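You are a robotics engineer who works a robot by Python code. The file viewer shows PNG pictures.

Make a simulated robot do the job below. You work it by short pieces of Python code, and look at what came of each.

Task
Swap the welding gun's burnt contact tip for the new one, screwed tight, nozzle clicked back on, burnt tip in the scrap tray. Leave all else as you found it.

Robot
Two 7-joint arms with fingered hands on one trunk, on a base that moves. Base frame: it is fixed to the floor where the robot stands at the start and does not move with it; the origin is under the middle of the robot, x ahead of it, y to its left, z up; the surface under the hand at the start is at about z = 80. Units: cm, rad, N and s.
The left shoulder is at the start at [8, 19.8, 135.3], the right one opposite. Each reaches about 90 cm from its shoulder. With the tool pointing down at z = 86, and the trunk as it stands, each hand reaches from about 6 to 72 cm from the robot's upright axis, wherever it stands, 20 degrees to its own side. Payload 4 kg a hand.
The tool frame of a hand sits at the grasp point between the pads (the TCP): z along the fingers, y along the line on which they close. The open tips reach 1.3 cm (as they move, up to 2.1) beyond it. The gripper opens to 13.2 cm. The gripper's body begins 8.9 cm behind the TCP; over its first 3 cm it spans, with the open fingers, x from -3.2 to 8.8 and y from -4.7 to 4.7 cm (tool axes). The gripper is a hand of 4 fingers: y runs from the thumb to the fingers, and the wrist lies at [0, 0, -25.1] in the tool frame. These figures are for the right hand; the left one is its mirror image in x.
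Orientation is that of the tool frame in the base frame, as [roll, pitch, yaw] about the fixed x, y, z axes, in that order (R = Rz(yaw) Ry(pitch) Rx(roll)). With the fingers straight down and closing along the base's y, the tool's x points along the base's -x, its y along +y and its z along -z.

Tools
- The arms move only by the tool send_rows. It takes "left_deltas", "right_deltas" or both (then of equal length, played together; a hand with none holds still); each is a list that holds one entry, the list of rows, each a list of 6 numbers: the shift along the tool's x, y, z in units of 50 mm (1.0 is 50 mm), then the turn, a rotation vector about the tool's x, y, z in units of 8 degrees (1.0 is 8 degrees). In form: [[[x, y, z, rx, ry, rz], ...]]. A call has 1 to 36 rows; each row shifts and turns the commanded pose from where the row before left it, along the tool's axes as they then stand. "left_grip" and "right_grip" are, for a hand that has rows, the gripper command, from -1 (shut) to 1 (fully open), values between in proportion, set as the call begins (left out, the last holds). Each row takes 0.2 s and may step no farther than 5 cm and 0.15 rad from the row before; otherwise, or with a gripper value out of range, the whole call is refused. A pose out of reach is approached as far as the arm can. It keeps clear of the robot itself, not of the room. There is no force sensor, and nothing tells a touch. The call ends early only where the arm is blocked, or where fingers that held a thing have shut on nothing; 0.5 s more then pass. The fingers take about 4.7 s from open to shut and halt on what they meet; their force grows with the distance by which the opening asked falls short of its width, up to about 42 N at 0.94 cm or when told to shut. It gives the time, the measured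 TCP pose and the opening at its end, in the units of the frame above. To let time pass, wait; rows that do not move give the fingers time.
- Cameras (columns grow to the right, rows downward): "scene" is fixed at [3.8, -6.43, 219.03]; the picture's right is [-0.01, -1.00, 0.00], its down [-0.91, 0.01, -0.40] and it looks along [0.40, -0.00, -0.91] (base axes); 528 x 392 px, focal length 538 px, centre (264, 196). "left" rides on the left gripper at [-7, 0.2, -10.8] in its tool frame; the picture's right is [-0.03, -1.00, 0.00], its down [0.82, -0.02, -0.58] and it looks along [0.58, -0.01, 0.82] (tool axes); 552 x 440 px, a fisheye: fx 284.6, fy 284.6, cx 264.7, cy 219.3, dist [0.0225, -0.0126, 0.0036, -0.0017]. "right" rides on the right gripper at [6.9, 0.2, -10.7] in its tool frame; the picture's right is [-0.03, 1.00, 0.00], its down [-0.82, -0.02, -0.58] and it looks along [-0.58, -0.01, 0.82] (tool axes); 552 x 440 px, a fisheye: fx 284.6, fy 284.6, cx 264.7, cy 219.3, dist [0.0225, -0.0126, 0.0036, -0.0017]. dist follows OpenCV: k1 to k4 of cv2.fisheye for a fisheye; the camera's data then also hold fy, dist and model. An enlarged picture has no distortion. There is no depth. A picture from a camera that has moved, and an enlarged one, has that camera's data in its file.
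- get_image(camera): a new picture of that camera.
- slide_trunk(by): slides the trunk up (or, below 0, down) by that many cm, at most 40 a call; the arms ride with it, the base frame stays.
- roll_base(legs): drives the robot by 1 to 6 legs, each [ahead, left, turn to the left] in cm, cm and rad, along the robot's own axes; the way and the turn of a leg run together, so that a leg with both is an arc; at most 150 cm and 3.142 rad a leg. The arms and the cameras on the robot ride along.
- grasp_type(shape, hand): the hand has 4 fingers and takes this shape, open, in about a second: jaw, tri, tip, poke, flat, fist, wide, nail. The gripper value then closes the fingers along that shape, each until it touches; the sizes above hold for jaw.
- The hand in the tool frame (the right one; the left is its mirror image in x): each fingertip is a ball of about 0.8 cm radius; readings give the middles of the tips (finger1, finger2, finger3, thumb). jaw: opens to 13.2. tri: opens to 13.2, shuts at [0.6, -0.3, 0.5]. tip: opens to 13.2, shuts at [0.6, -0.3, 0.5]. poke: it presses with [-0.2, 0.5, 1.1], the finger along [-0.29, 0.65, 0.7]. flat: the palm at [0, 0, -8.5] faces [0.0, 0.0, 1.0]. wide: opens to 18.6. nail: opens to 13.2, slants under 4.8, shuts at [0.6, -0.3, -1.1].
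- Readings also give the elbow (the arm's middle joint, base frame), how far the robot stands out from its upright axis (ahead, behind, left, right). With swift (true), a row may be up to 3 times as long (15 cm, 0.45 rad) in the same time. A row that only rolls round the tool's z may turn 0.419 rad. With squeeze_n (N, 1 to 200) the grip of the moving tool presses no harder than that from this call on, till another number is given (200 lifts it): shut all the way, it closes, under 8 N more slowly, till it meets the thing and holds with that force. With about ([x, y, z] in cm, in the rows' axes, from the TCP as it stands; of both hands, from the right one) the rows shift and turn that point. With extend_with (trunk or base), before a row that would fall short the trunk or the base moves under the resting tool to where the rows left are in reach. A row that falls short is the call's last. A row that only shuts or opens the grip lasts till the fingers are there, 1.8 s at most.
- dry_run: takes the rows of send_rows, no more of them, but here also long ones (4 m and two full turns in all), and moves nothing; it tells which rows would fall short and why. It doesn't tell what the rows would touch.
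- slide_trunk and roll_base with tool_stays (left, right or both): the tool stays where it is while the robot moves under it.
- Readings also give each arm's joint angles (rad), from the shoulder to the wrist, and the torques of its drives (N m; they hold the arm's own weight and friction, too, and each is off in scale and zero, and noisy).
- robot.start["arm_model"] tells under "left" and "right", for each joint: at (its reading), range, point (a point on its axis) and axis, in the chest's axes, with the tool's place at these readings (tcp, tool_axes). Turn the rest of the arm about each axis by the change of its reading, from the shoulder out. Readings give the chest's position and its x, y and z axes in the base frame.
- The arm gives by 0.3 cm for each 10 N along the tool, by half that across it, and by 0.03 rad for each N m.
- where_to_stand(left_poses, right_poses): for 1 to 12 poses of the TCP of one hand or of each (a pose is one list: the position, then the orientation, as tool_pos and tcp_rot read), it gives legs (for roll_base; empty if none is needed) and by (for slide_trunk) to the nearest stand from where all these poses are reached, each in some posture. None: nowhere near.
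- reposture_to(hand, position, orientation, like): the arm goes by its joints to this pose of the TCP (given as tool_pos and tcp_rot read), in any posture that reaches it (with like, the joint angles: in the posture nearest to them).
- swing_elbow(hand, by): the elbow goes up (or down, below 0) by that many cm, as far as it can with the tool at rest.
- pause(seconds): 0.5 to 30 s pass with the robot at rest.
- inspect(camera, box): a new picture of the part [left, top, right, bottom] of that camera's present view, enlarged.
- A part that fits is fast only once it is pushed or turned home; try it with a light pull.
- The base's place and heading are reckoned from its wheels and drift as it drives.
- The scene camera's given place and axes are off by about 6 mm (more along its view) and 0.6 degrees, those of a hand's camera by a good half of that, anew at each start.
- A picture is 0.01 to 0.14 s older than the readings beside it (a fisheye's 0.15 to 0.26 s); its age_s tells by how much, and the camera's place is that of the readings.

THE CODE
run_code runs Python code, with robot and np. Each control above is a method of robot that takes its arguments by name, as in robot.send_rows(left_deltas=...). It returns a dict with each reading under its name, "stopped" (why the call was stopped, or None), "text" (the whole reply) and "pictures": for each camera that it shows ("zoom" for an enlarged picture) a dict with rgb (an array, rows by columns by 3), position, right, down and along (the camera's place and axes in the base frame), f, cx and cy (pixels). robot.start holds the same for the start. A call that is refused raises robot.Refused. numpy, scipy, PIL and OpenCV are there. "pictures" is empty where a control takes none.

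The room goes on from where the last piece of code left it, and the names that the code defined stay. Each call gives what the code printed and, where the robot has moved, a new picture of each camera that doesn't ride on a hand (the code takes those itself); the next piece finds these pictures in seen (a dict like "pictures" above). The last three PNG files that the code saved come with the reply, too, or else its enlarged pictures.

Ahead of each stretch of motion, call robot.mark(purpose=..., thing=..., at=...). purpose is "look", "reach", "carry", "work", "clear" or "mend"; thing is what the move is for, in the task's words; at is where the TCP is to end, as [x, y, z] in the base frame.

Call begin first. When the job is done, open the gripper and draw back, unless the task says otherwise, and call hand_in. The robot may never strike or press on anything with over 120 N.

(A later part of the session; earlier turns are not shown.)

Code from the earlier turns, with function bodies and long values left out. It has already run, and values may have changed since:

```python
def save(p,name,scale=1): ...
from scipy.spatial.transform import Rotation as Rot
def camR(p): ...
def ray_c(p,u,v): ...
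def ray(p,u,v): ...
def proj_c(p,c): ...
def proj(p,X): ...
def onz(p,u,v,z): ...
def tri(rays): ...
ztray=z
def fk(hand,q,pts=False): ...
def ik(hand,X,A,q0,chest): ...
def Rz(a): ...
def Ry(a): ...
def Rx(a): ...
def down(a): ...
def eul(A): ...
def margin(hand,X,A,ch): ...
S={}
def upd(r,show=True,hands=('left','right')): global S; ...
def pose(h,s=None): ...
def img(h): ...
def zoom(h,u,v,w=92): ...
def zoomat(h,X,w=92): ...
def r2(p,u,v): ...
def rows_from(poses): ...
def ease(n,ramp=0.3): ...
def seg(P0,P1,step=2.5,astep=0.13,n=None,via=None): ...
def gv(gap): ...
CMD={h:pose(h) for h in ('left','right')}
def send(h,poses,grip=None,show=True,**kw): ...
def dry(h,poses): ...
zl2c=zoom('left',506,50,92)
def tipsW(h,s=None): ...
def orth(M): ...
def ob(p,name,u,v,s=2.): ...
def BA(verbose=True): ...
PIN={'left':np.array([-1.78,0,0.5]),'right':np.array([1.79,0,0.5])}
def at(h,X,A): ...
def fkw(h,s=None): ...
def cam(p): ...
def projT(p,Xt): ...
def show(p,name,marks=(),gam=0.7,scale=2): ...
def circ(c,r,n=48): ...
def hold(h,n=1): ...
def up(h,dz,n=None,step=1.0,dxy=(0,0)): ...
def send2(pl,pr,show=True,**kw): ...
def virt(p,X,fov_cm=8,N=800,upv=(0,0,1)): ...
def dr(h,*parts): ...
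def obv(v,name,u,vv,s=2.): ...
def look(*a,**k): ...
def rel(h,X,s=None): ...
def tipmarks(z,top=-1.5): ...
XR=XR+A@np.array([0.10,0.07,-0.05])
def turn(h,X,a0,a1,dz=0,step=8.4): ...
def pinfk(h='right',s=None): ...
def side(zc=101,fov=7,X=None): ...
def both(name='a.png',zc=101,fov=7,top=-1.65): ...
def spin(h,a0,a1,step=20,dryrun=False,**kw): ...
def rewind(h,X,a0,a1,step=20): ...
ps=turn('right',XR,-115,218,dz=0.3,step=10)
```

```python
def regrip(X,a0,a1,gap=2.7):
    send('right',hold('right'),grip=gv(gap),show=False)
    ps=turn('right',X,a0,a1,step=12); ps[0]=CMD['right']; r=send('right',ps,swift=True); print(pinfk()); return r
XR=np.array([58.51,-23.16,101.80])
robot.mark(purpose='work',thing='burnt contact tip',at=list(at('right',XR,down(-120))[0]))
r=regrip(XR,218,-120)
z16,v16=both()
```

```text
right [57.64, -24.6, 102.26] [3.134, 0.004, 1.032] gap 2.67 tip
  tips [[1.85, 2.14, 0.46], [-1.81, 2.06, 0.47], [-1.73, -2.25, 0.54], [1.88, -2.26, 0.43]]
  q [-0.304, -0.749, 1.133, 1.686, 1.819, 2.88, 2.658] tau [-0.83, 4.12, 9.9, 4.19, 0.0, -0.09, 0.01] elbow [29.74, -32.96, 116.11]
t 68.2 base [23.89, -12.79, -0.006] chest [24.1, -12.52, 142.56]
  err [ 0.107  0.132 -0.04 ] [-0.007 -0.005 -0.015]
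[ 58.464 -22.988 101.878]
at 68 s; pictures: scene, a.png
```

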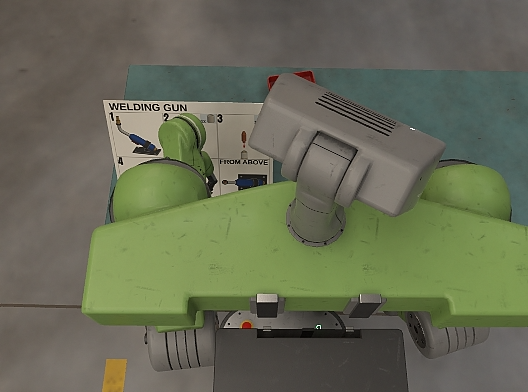

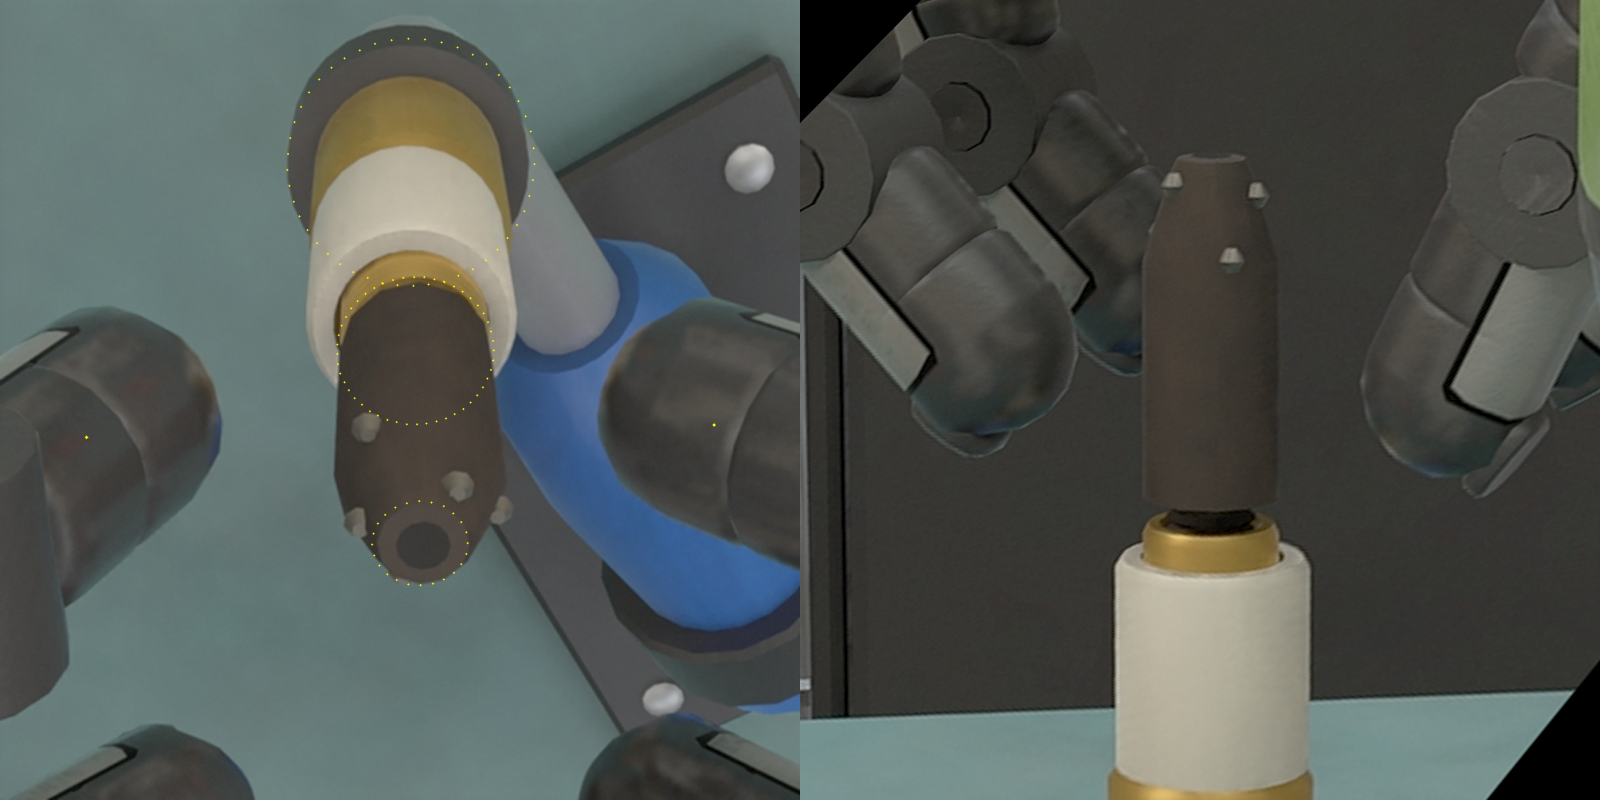

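```python
r=send('right',hold('right'),grip=-1,squeeze_n=25,show=False); print(S['right_fingertips'],S['right_finger_gap'])
ps=turn('right',XR,-120,214,dz=0.3,step=10); ps[0]=CMD['right']; print(len(ps),dr('right',ps))
robot.mark(purpose='work',thing='burnt contact tip',at=list(ps[-1][0]))
r=send('right',ps,swift=True); print(pinfk())
z17,v17=both()
```

```text
[[1.83, 1.11, 0.47], [-1.75, 0.47, 0.43], [-1.81, -0.5, 0.42], [1.88, -1.02, 0.53]] 0.42
36 every row is in reach
right [56.88, -23.94, 102.35] [3.139, 0.006, 0.582] gap 0.41 tip
  tips [[1.83, 1.11, 0.47], [-1.75, 0.47, 0.43], [-1.81, -0.5, 0.42], [1.88, -1.02, 0.53]]
  q [-0.328, -1.094, 1.606, 1.388, 2.192, 2.449, -2.779] tau [-0.67, 4.46, 13.17, 6.88, 0.08, -0.15, -0.02] elbow [28.6, -33.63, 121.15]
t 77.5 base [23.89, -12.79, -0.006] chest [24.06, -12.42, 141.66]
  err [-0.063  0.205 -0.25 ] [-0.005  0.004 -0.011]
[ 58.385 -23.003 101.923]
at 77 s; pictures: scene, a.png
```

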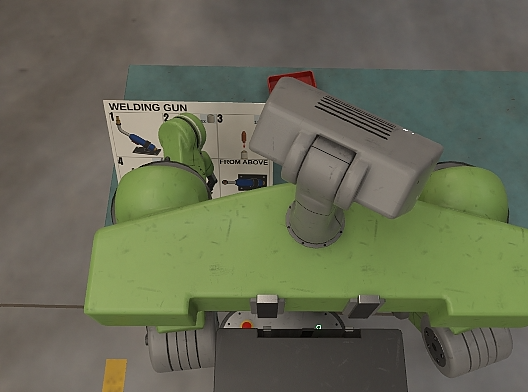

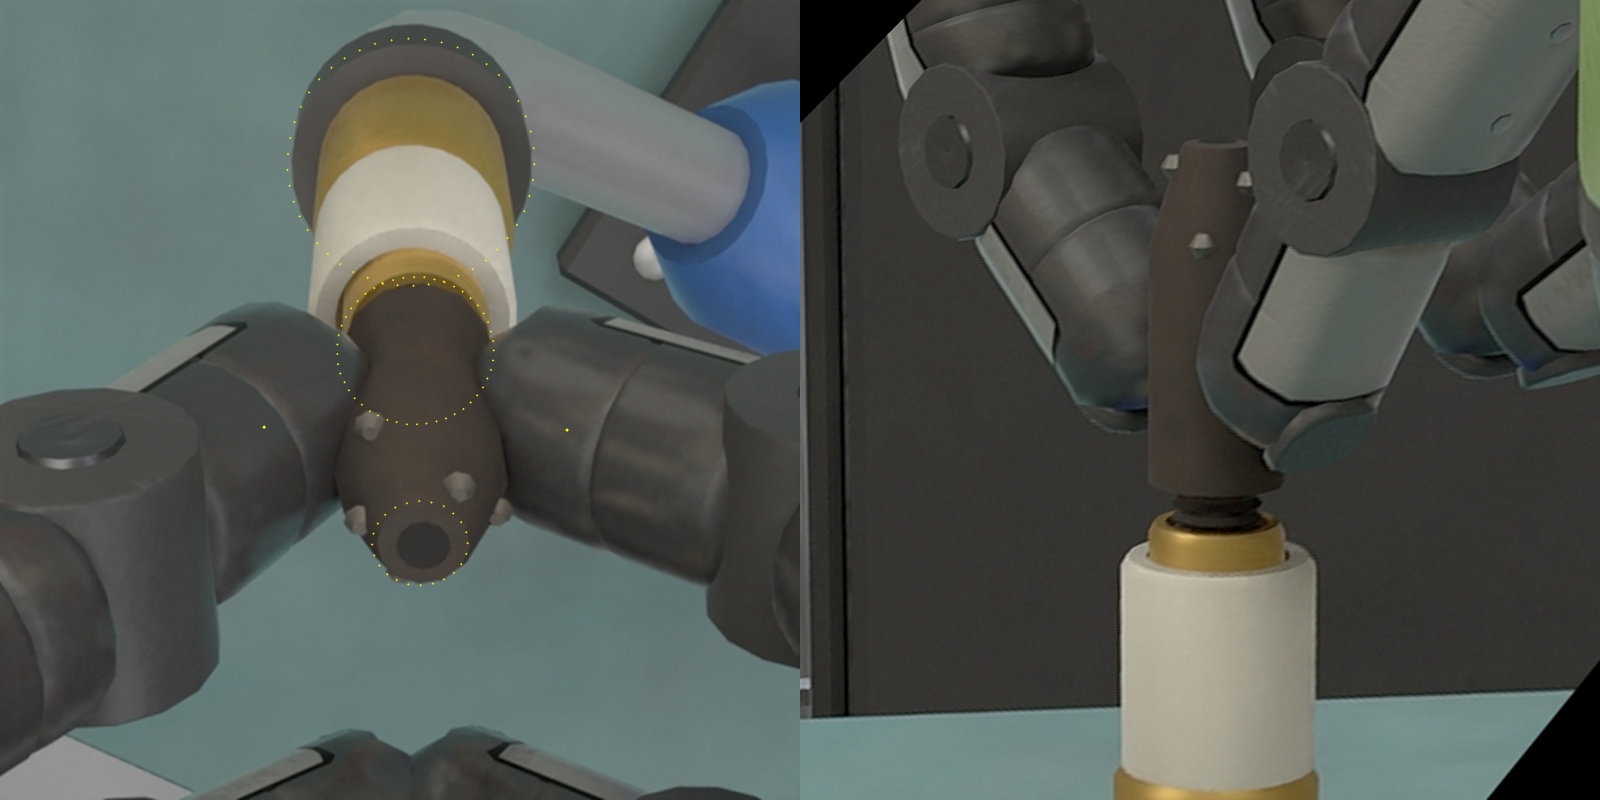

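```python
XR[2]+=0.115
robot.mark(purpose='work',thing='burnt contact tip',at=list(at('right',XR,down(-120))[0]))
r=regrip(XR,214,-120)
z18,v18=both('a.png')
e=pinfk()[:2]-[58.46,-23.02]; print(e)
if np.linalg.norm(e)<0.16 and not r['stopped']:
    r=send('right',hold('right'),grip=-1,squeeze_n=25,show=False); print(S['right_fingertips'],S['right_finger_gap'])
    ps=turn('right',XR,-120,214,dz=0.35,step=10); ps[0]=CMD['right']; print(len(ps),dr('right',ps))
    robot.mark(purpose='work',thing='burnt contact tip',at=list(ps[-1][0]))
    r=send('right',ps,swift=True); print(pinfk())
    z19,v19=both('b.png')
```

```text
right [57.43, -24.57, 102.4] [3.137, 0.003, 1.034] gap 2.7 tip
  tips [[1.75, 2.21, 0.55], [-1.8, 2.07, 0.53], [-1.81, -2.1, 0.48], [1.75, -2.03, 0.49]]
  q [-0.3, -0.754, 1.14, 1.681, 1.824, 2.88, 2.656] tau [-1.56, 3.9, 9.46, 4.25, -0.03, -0.09, -0.02] elbow [29.88, -33.09, 116.06]
t 85.1 base [23.89, -12.79, -0.006] chest [23.87, -12.4, 142.62]
  err [-0.103  0.162 -0.015] [-0.005 -0.002 -0.013]
[ 58.389 -23.005 101.929]
[-0.071  0.015]
[[1.73, 1.21, 0.43], [-1.86, 0.45, 0.37], [-1.77, -0.53, 0.4], [1.83, -0.89, 0.4]] 0.48
36 every row is in reach
right [56.93, -24.01, 102.51] [3.138, 0.007, 0.579] gap 0.44 tip
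  tips [[1.73, 1.21, 0.43], [-1.86, 0.45, 0.37], [-1.77, -0.53, 0.4], [1.83, -0.89, 0.4]]
  q [-0.33, -1.021, 1.497, 1.452, 2.145, 2.51, -2.82] tau [-1.25, 5.46, 12.94, 6.71, -0.23, -0.02, 0.01] elbow [28.61, -33.19, 120.22]
t 94.6 base [23.89, -12.79, -0.006] chest [24.09, -12.47, 142.37]
  err [-0.013  0.135 -0.255] [-0.007  0.004 -0.014]
[ 58.272 -23.008 101.999]
at 95 s; pictures: scene, a.png, b.png
```

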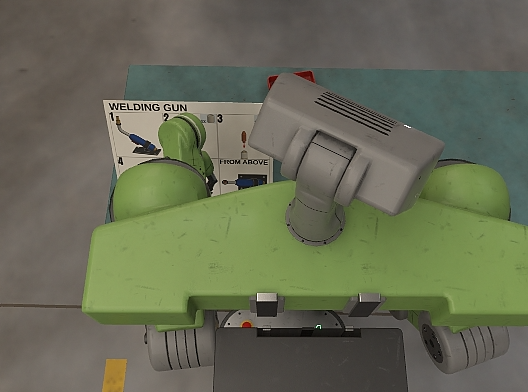

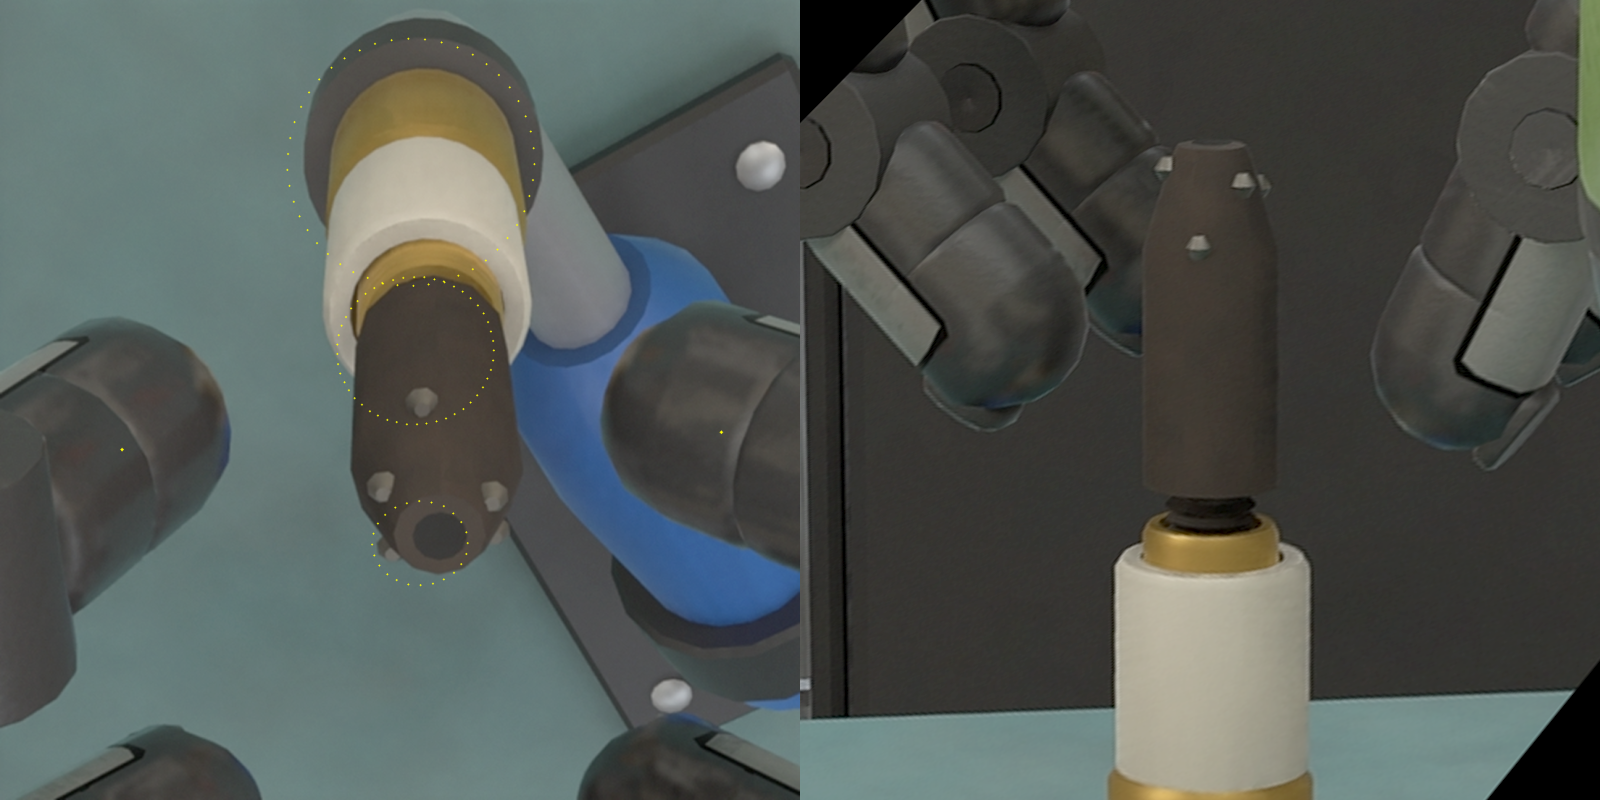

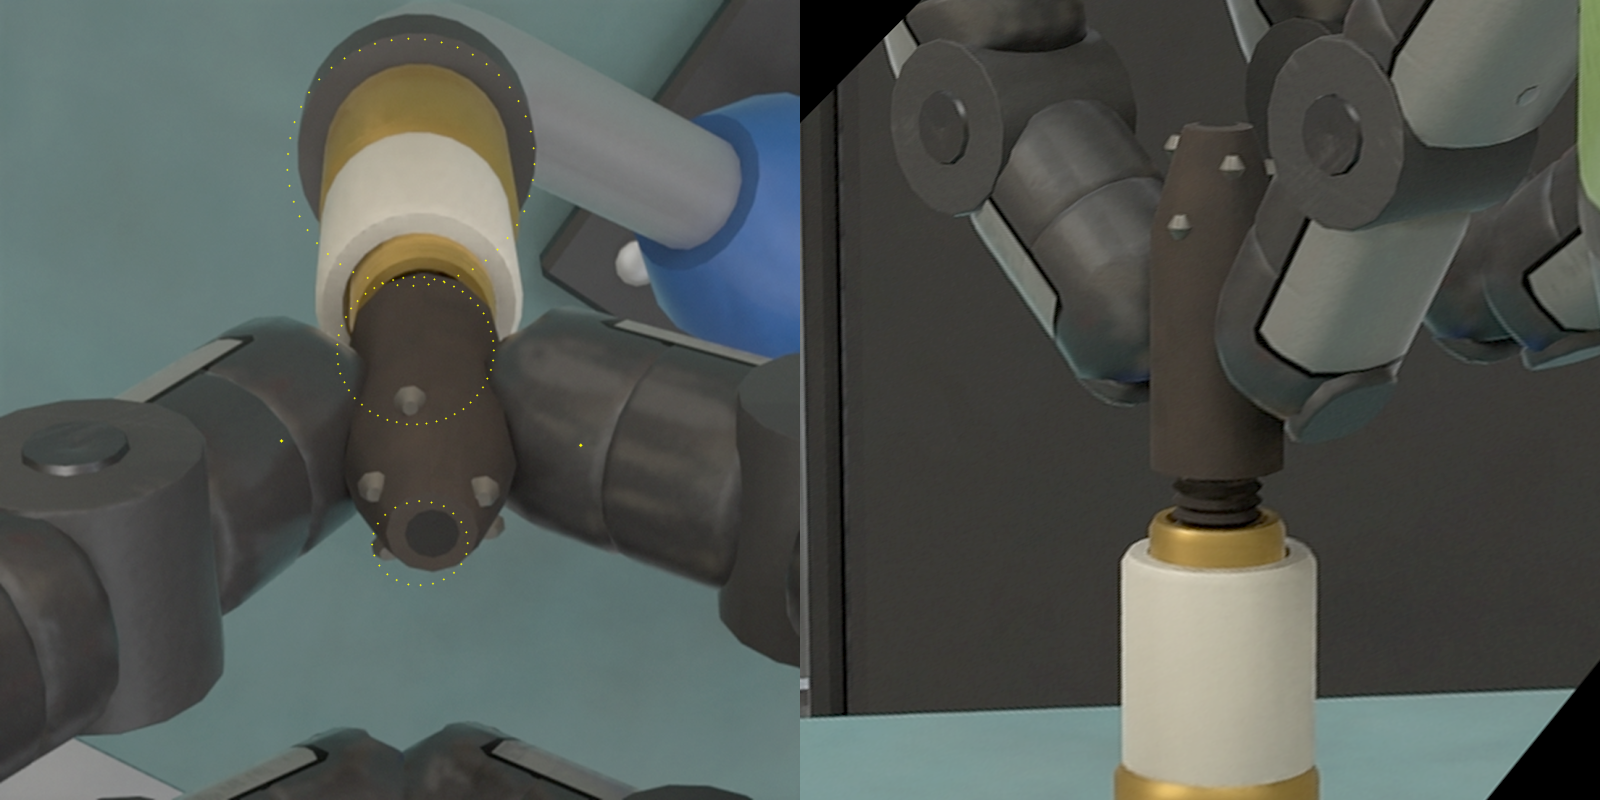

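```python
XR[2]+=0.115; XR[0]=58.53
robot.mark(purpose='work',thing='burnt contact tip',at=list(at('right',XR,down(-120))[0]))
r=regrip(XR,214,-120)
z20,v20=both('a.png')
e=pinfk()[:2]-[58.46,-23.02]; print(e)
```

```text
right [57.43, -24.6, 102.5] [3.139, -0.001, 1.032] gap 2.7 tip
  tips [[1.77, 2.16, 0.49], [-1.81, 2.09, 0.52], [-1.74, -2.07, 0.57], [1.79, -2.02, 0.49]]
  q [-0.298, -0.745, 1.121, 1.691, 1.826, 2.88, 2.658] tau [-0.89, 3.78, 9.87, 4.2, 0.06, -0.06, 0.04] elbow [29.88, -32.94, 116.21]
t 102.2 base [23.89, -12.79, -0.006] chest [23.96, -12.46, 142.97]
  err [-0.123  0.132 -0.03 ] [-0.    -0.003 -0.015]
[ 58.366 -23.025 102.083]
[-0.094 -0.005]
at 102 s; pictures: scene, a.png
```

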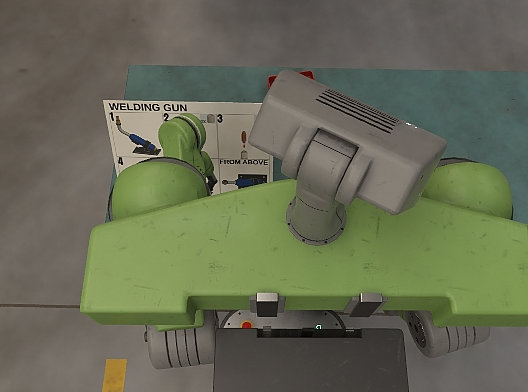

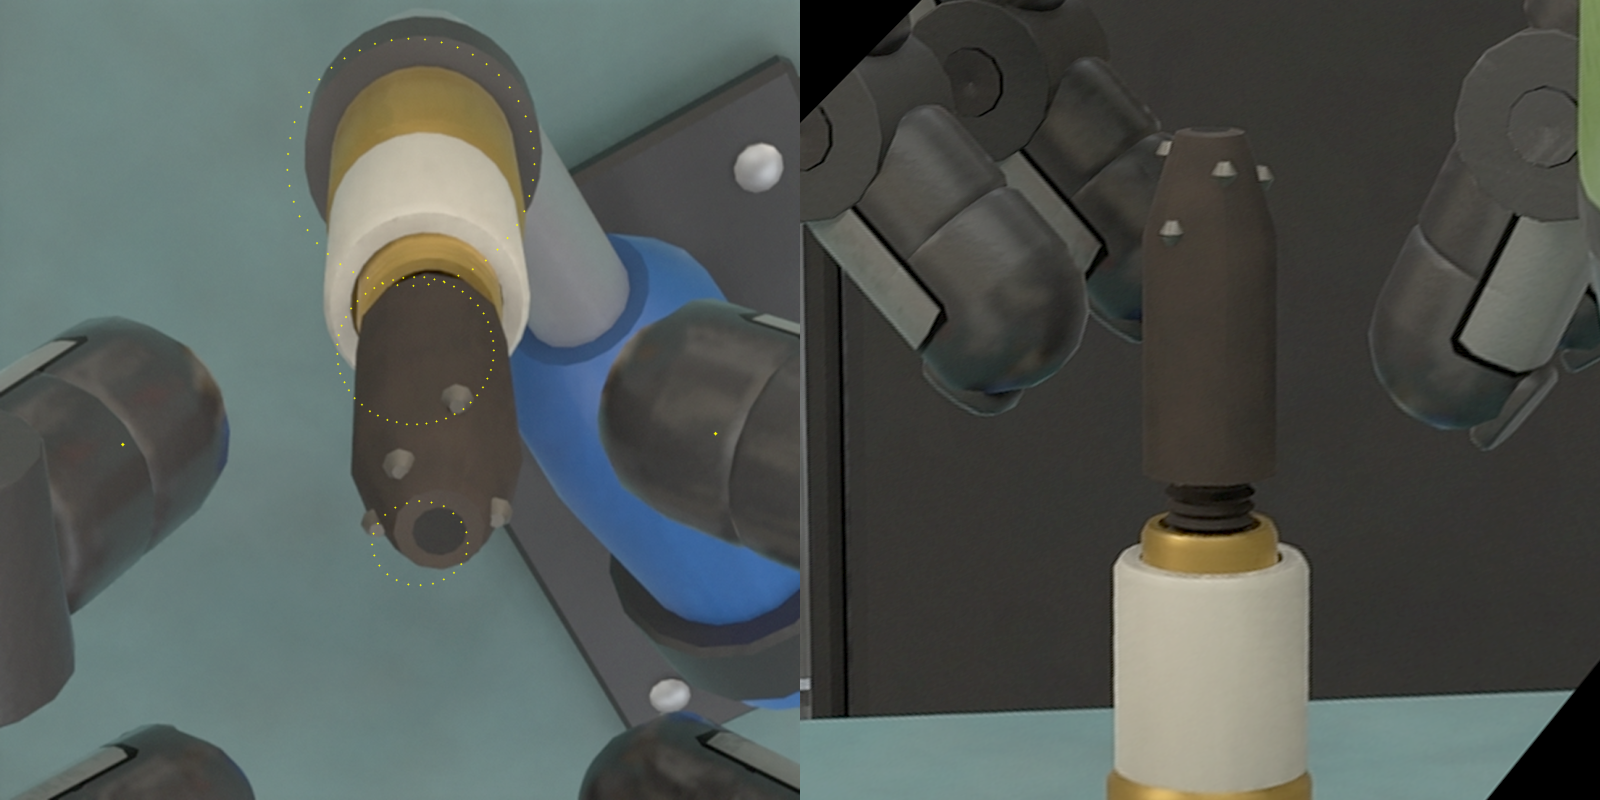

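```python
r=send('right',hold('right'),grip=-1,squeeze_n=20,show=False); print(S['right_fingertips'],S['right_finger_gap'])
ps=turn('right',XR,-120,70,dz=0.33); ps[0]=CMD['right']
robot.mark(purpose='work',thing='burnt contact tip',at=list(ps[-1][0]))
r=send('right',ps); print(pinfk())
z21,v21=both('b.png')
```

```text
[[1.8, 1.33, 0.52], [-1.82, 0.44, 0.45], [-1.79, -0.62, 0.31], [1.8, -0.88, 0.54]] 0.32
right [59.21, -21.2, 102.85] [-3.136, -0.004, -1.934] gap 0.37 tip
  tips [[1.8, 1.33, 0.52], [-1.82, 0.44, 0.45], [-1.79, -0.62, 0.31], [1.8, -0.88, 0.54]]
  q [-0.396, -0.888, 1.51, 1.323, 2.129, 2.525, -0.255] tau [-1.0, 4.22, 11.0, 4.9, -0.16, -0.07, 0.01] elbow [31.34, -32.57, 120.11]
t 109.2 base [23.89, -12.79, -0.006] chest [24.03, -12.49, 142.3]
  err [-0.009  0.242 -0.01 ] [-0.006 -0.004 -0.014]
[ 58.406 -22.909 102.358]
at 109 s; pictures: scene, b.png
```

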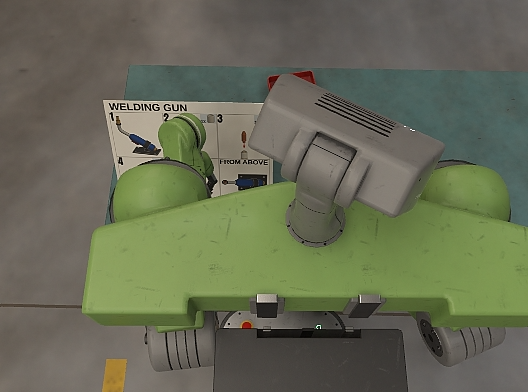

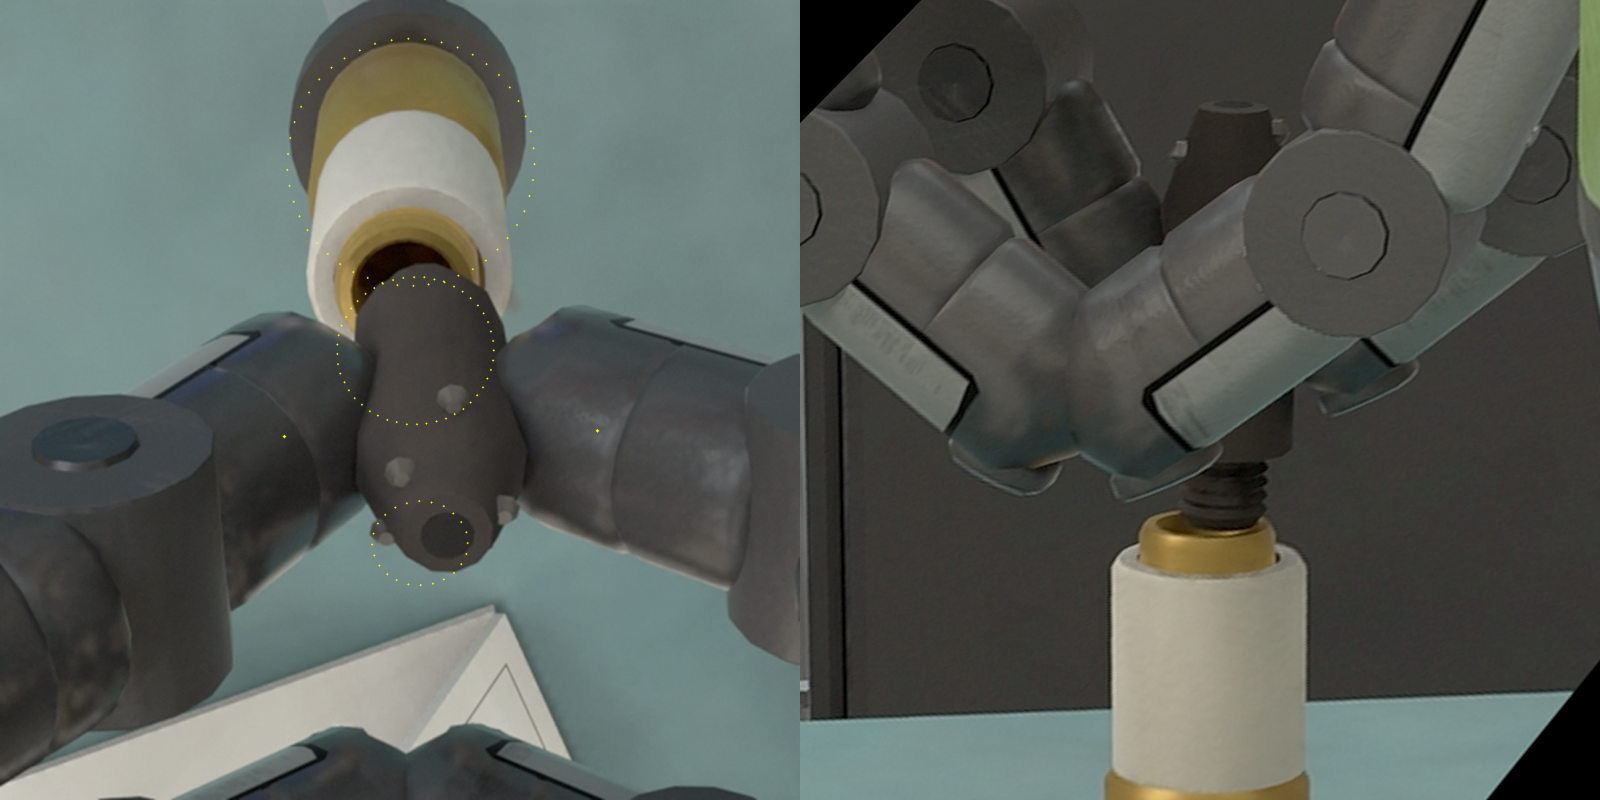

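```python
c=cam(zl2c)
b=onz(c,447/2,1008/2,80.0); print('bottom NR',b); top,_=tri([(b,np.array([0,0,1.])),r2(c,505,1014)]); print(top)
for n,(u,v) in dict(NL=(678,503),FL=(1072,342),FR=(792,924),NR=(505,1012)).items(): print(n,onz(c,u/2,v/2,top[2]))
for n,(u,v) in dict(NL=(278,578),FL=(218,265),FR=(745,196),NR=(815,503)).items(): print('scene',n,onz(ztray,u/2,v/2,top[2]))
print('card foot corner',onz(c,215/2,631/2,80.2))
print('card edge',[tri([r2(c,u,v),(np.array([64,-8.8,80.]),np.array([17,-0.5,23.])/28.6)]) for u,v in ((0,515),(785,0))])
q0=np.array(S['right_joint angles']); q0[6]=-2
for tz in (142,138,135,132,130):
    for tilt in (20,25,30,35):
        A=Rz(12)@Ry(-tilt)@down(180); P=at('right',[101,-18,83.6],A); ch=np.array([24.02,-12.5,tz])
        q,e=ik('right',P[0],A,q0,ch); print(tz,tilt,q,round(e,2),(fk('right',q,True)[2][[3,5]]+ch).round(0).tolist())
    print('left',ik('left',*CMD['left'],np.array(S['left_joint angles']),ch))
```

```text
bottom NR [ 95.887 -22.124  80.   ]
[ 95.872 -22.216  82.596]
NL [93.63  -8.834 82.596]
FL [102.658  -7.382  82.596]
FR [105.228 -20.794  82.596]
NR [ 95.817 -22.233  82.596]
scene NL [ 94.442 -10.075  82.596]
scene FL [103.927  -8.699  82.596]
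scene FR [105.941 -22.274  82.596]
scene NR [ 96.538 -23.601  82.596]
card foot corner [81.881 -8.954 80.2  ]
card edge [(array([70.601, -8.461, 89.223]), [0.565, 0.565]), (array([77.045, -8.453, 98.068]), [0.777, 0.777])]
142 20 [-0.218  1.007 -0.211  0.37   2.862  0.887 -1.764] 4.43 [[60.0, -26.0, 124.0], [86.0, -20.0, 109.0]]
142 25 [-0.225  0.98  -0.211  0.379  2.862  0.787 -1.704] 3.6 [[59.0, -26.0, 123.0], [85.0, -20.0, 107.0]]
142 30 [-0.23   0.958 -0.211  0.369  2.862  0.664 -1.633] 2.96 [[59.0, -26.0, 123.0], [84.0, -20.0, 106.0]]
142 35 [-0.233  0.949 -0.211  0.325  2.862  0.511 -1.546] 2.47 [[59.0, -26.0, 122.0], [83.0, -20.0, 104.0]]
left (array([ 0.098, -0.985,  1.456,  1.356,  2.295,  2.307, -1.991]), np.float64(9.828884185755253e-07))
138 20 [-0.21   1.063 -0.211  0.372  2.862  0.979 -1.818] 2.6 [[61.0, -26.0, 122.0], [88.0, -20.0, 108.0]]
138 25 [-0.216  1.015 -0.211  0.427  2.862  0.908 -1.776] 1.73 [[60.0, -26.0, 120.0], [87.0, -20.0, 107.0]]
138 30 [-0.221  0.946 -0.211  0.517  2.862  0.846 -1.739] 1.31 [[59.0, -26.0, 118.0], [86.0, -20.0, 105.0]]
138 35 [-0.225  0.863 -0.211  0.628  2.862  0.782 -1.701] 1.3 [[57.0, -26.0, 116.0], [85.0, -20.0, 104.0]]
left (array([ 0.097, -1.062,  1.612,  1.342,  2.211,  2.428, -2.075]), np.float64(9.615698367267904e-06))
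135 20 [-0.204  1.117 -0.211  0.352  2.862  1.038 -1.853] 1.38 [[62.0, -26.0, 120.0], [89.0, -20.0, 107.0]]
135 25 [-0.206  1.03  -0.211  0.488  2.862  1.014 -1.839] 0.46 [[60.0, -26.0, 118.0], [88.0, -20.0, 106.0]]
135 30 [-0.207  0.902 -0.211  0.697  2.862  1.012 -1.837] 0.33 [[58.0, -27.0, 114.0], [87.0, -21.0, 105.0]]
135 35 [-0.212  0.807 -0.211  0.832  2.862  0.958 -1.805] 0.6 [[56.0, -27.0, 112.0], [85.0, -21.0, 104.0]]
left (array([ 0.097, -1.06 ,  1.658,  1.376,  2.074,  2.603, -2.211]), np.float64(3.228231149836508e-05))
132 20 [-0.202  1.174 -0.211  0.329  2.849  1.099 -1.877] 0.32 [[63.0, -26.0, 119.0], [90.0, -20.0, 107.0]]
132 25 [-0.202  0.849  0.126  0.431  2.837  1.139 -1.89 ] 0.0 [[60.0, -26.0, 115.0], [89.0, -21.0, 106.0]]
132 30 [-0.201  0.679  0.269  0.5    2.855  1.084 -1.873] 0.0 [[58.0, -27.0, 112.0], [87.0, -21.0, 105.0]]
132 35 [-0.201  0.642  0.1    0.778  2.862  1.064 -1.868] 0.0 [[55.0, -27.0, 109.0], [85.0, -21.0, 104.0]]
left (array([ 0.097, -1.025,  1.658,  1.436,  1.844,  2.862, -2.442]), np.float64(0.41790891979403255))
130 20 [-0.202  1.028 -0.006  0.379  2.803  1.239 -1.922] 0.0 [[62.0, -26.0, 116.0], [91.0, -20.0, 107.0]]
130 25 [-0.202  0.781  0.231  0.47   2.807  1.231 -1.92 ] 0.0 [[59.0, -27.0, 112.0], [89.0, -21.0, 106.0]]
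130 30 [-0.201  0.633  0.347  0.534  2.83   1.163 -1.898] 0.0 [[57.0, -27.0, 110.0], [87.0, -21.0, 105.0]]
130 35 [-0.201  0.52   0.419  0.586  2.86   1.071 -1.87 ] 0.0 [[55.0, -27.0, 108.0], [85.0, -21.0, 104.0]]
left (array([ 0.097, -1.052,  1.658,  1.497,  1.844,  2.862, -2.442]), np.float64(1.8263396139484829))
at 109 s; pictures: none, as the robot has not moved
```

```python
A_tray=Rz(12)@Ry(-25)@down(0); PT=at('right',[97.9,-16.8,82.5],A_tray)
robot.mark(purpose='carry',thing='burnt tip',at=list(PT[0]))
P1=at('right',[90,-18.6,98],Rz(12)@Ry(-22)@down(0)); t0=CMD['right'][0]
p_up=up('right',1.2,n=3)
ps=p_up+seg(p_up[-1],P1,step=3,via=[t0+[0,0,5],[76,-21,105]])[1:]
txt=dr('right',ps); print(len(ps),txt)
if txt.startswith('every'):
    r=send('right',ps)
    v22=side(99.5,8); show(v22,'b.png',scale=1)
    if not r['stopped']:
        z0=S['chest position'][2]
        r=upd(robot.slide_trunk(by=-10.5)); dz=S['chest position'][2]-z0; print(dz)
        for h in CMD: CMD[h]=(CMD[h][0]+[0,0,-10.5],CMD[h][1]); print(h,pose(h)[0]-CMD[h][0])
        pr22=img('right'); show(pr22,'a.png',[proj(cam(pr22),[[97.9,-16.8,80.3]])])
```

```text
21 every row is in reach
right [91.61, -18.65, 99.0] [-3.141, 0.383, -2.945] gap 0.34 tip
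  tips [[1.8, 1.33, 0.52], [-1.82, 0.44, 0.45], [-1.79, -0.62, 0.31], [1.8, -0.88, 0.54]]
  q [-0.234, 0.353, 0.543, 0.908, 2.613, 1.7, 1.084] tau [-0.81, 16.78, 11.91, 5.53, 0.05, -0.46, 0.02] elbow [52.37, -27.89, 118.82]
t 113.6 base [23.89, -12.79, -0.006] chest [24.22, -12.33, 142.41]
  err [ 0.103 -0.309 -0.157] [-0.001  0.001 -0.013]
left [58.86, 9.95, 88.15] [-3.135, -0.006, -2.613] gap 1.33 tri
  tips [[-1.79, 1.66, 0.37], [1.75, 0.41, 0.33], [1.74, -0.35, 0.48], [-1.81, -1.59, 0.4]]
  q [0.11, -0.983, 1.422, 1.382, 2.309, 2.297, -1.983] tau [0.44, 3.47, 10.19, 5.8, 0.19, -0.37, 0.27] elbow [28.36, 7.16, 109.28]
right [91.53, -18.6, 88.54] [-3.141, 0.386, -2.945] gap 0.35 tip
  tips [[1.8, 1.33, 0.52], [-1.82, 0.44, 0.45], [-1.79, -0.62, 0.31], [1.8, -0.78, 0.38]]
  q [-0.236, 0.37, 0.489, 0.951, 2.609, 1.707, 1.082] tau [-1.44, 17.2, 12.06, 5.04, -0.02, -0.53, 0.13] elbow [52.07, -27.44, 108.29]
t 115.3 base [23.89, -12.79, -0.006] chest [24.08, -12.42, 132.18]
-10.22999999999999
left [-0.14 -0.05  0.15]
right [ 0.023 -0.259 -0.117]
at 115 s; pictures: scene, b.png, a.png
```

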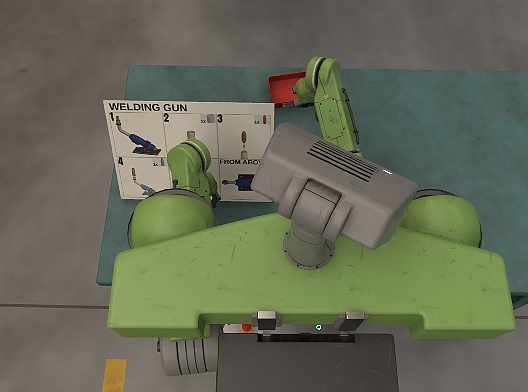

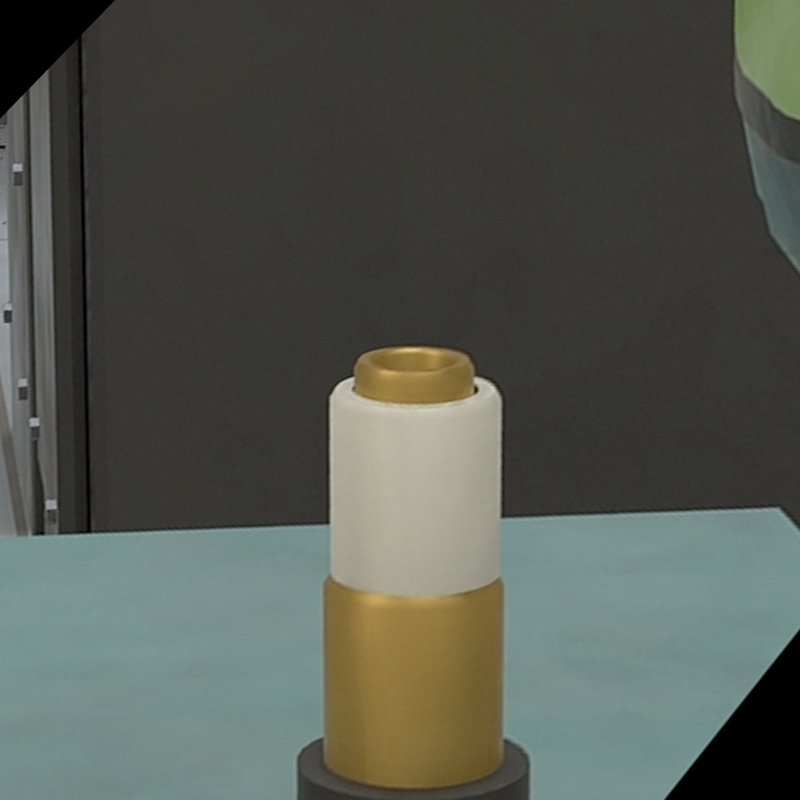

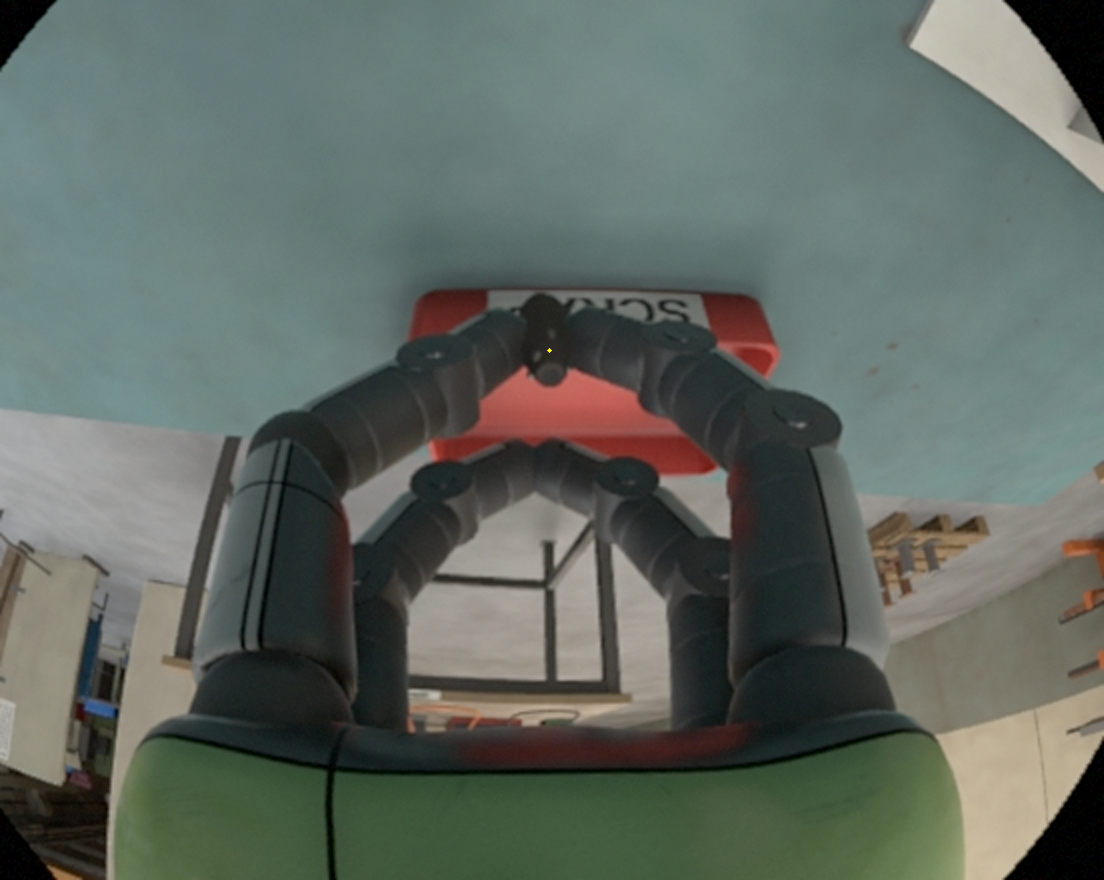

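```python
pl22=img('left'); show(pl22,'a.png')
z=zoom('left',522,395,60); v=virt(z,[58.4,-23.1,102],25); show(v,'b.png',scale=1); print(z['f'])
c=cam(pr22)
print([onz(c,u/2,v/2,80.0) for u,v in ((425,292),(750,296),(908,45))])
print([onz(c,u/2,v/2,82.6) for u,v in ((776,352),(700,474),(435,458))])
def track(h,poses,q,ch):
    out=[]
    for t,A in poses:
        q,e=ik(h,t,A,q,ch); out.append(np.r_[q,e,fk(h,q,True)[2][3]+ch])
    return np.array(out)
ps=seg(CMD['right'],PT,step=1.5,via=[[99,-16.8,88]]); print(dr('right',ps))
print(track('right',ps,np.array(S['right_joint angles']),np.array([24.05,-12.5,132.18])))
```

```text
391.9
[array([ 95.736, -21.968,  80.   ]), array([93.586, -9.536, 80.   ]), array([82.241, -8.96 , 80.   ])]
[array([93.87 , -8.992, 82.6  ]), array([103.039,  -8.099,  82.6  ]), array([103.509, -21.046,  82.6  ])]
every row is in reach
[[ -0.231   0.376   0.484   0.943   2.615   1.705   1.073   0.     52.59  -27.291 108.401]
 [ -0.231   0.387   0.477   0.934   2.618   1.696   1.076   0.     52.782 -27.248 108.524]
 [ -0.231   0.419   0.455   0.907   2.63    1.67    1.087   0.     53.359 -27.12  108.903]
 [ -0.23    0.476   0.416   0.86    2.65    1.623   1.107   0.     54.326 -26.904 109.576]
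 [ -0.23    0.548   0.362   0.799   2.676   1.558   1.133   0.     55.496 -26.64  110.462]
 [ -0.229   0.626   0.301   0.732   2.704   1.484   1.162   0.     56.677 -26.371 111.445]
 [ -0.229   0.712   0.228   0.658   2.736   1.397   1.195   0.     57.856 -26.097 112.532]
 [ -0.23    0.802   0.144   0.577   2.772   1.295   1.232   0.     58.976 -25.826 113.682]
 [ -0.23    0.876   0.068   0.51    2.802   1.204   1.264   0.     59.77  -25.624 114.586]
 [ -0.231   0.917   0.024   0.473   2.819   1.149   1.282   0.     60.152 -25.521 115.053]
 [ -0.231   0.929   0.01    0.462   2.824   1.132   1.289   0.     60.261 -25.49  115.192]]
at 115 s; pictures: scene, a.png, b.png
```

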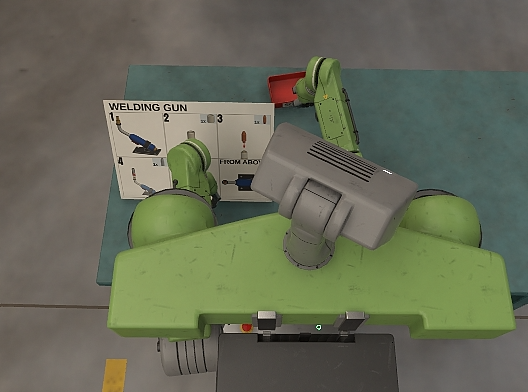

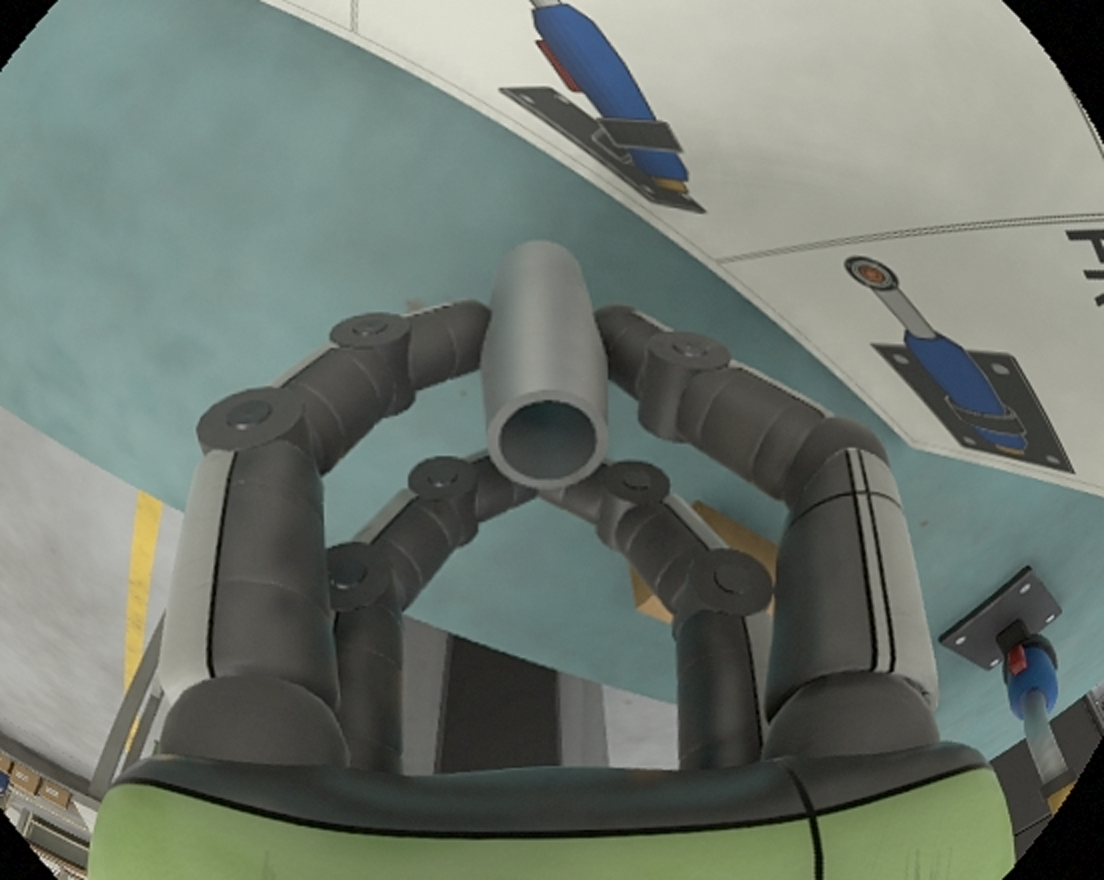

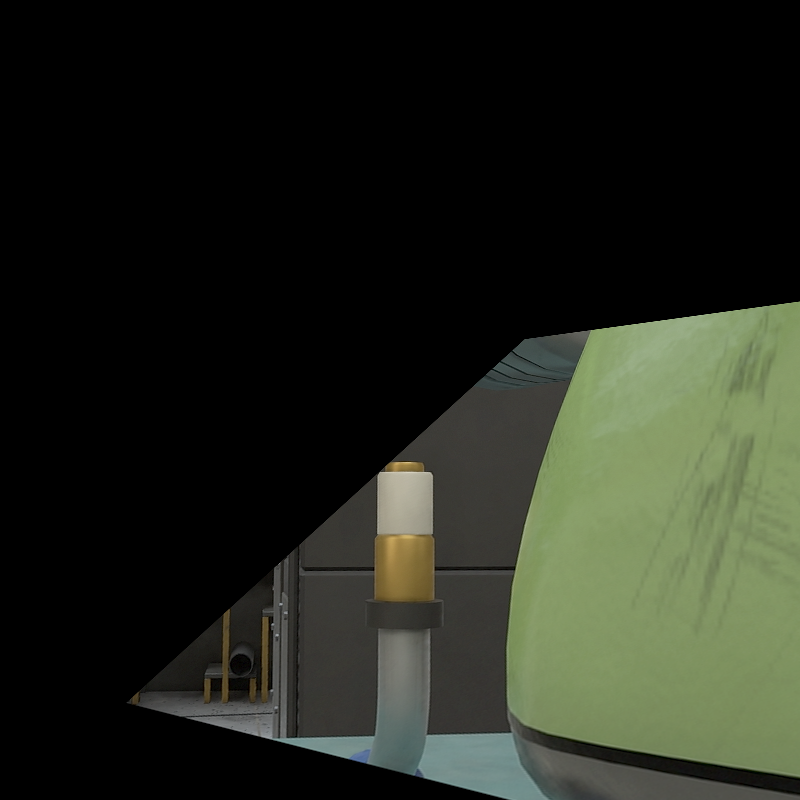

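```python
robot.mark(purpose='carry',thing='burnt tip',at=list(PT[0]))
r=send('right',ps)
pr23=img('right'); show(pr23,'a.png')
z=robot.inspect(camera='scene',box=[250,55,338,120])['pictures']['zoom']; save(z,'b.png',1.5)
```

```text
right [99.42, -17.02, 83.71] [-3.134, 0.433, -2.945] gap 0.33 tip
  tips [[1.8, 1.33, 0.52], [-1.82, 0.44, 0.45], [-1.79, -0.62, 0.31], [1.8, -0.78, 0.38]]
  q [-0.236, 0.918, 0.023, 0.471, 2.805, 1.145, 1.306] tau [-1.09, 20.42, 12.87, 5.47, -0.13, -0.42, 0.01] elbow [60.0, -25.6, 114.91]
t 118.6 base [23.89, -12.79, -0.006] chest [24.1, -12.47, 132.18]
  err [ 0.074 -0.466 -0.025] [-0.007  0.002 -0.016]
at 119 s; pictures: scene, a.png, b.png
```

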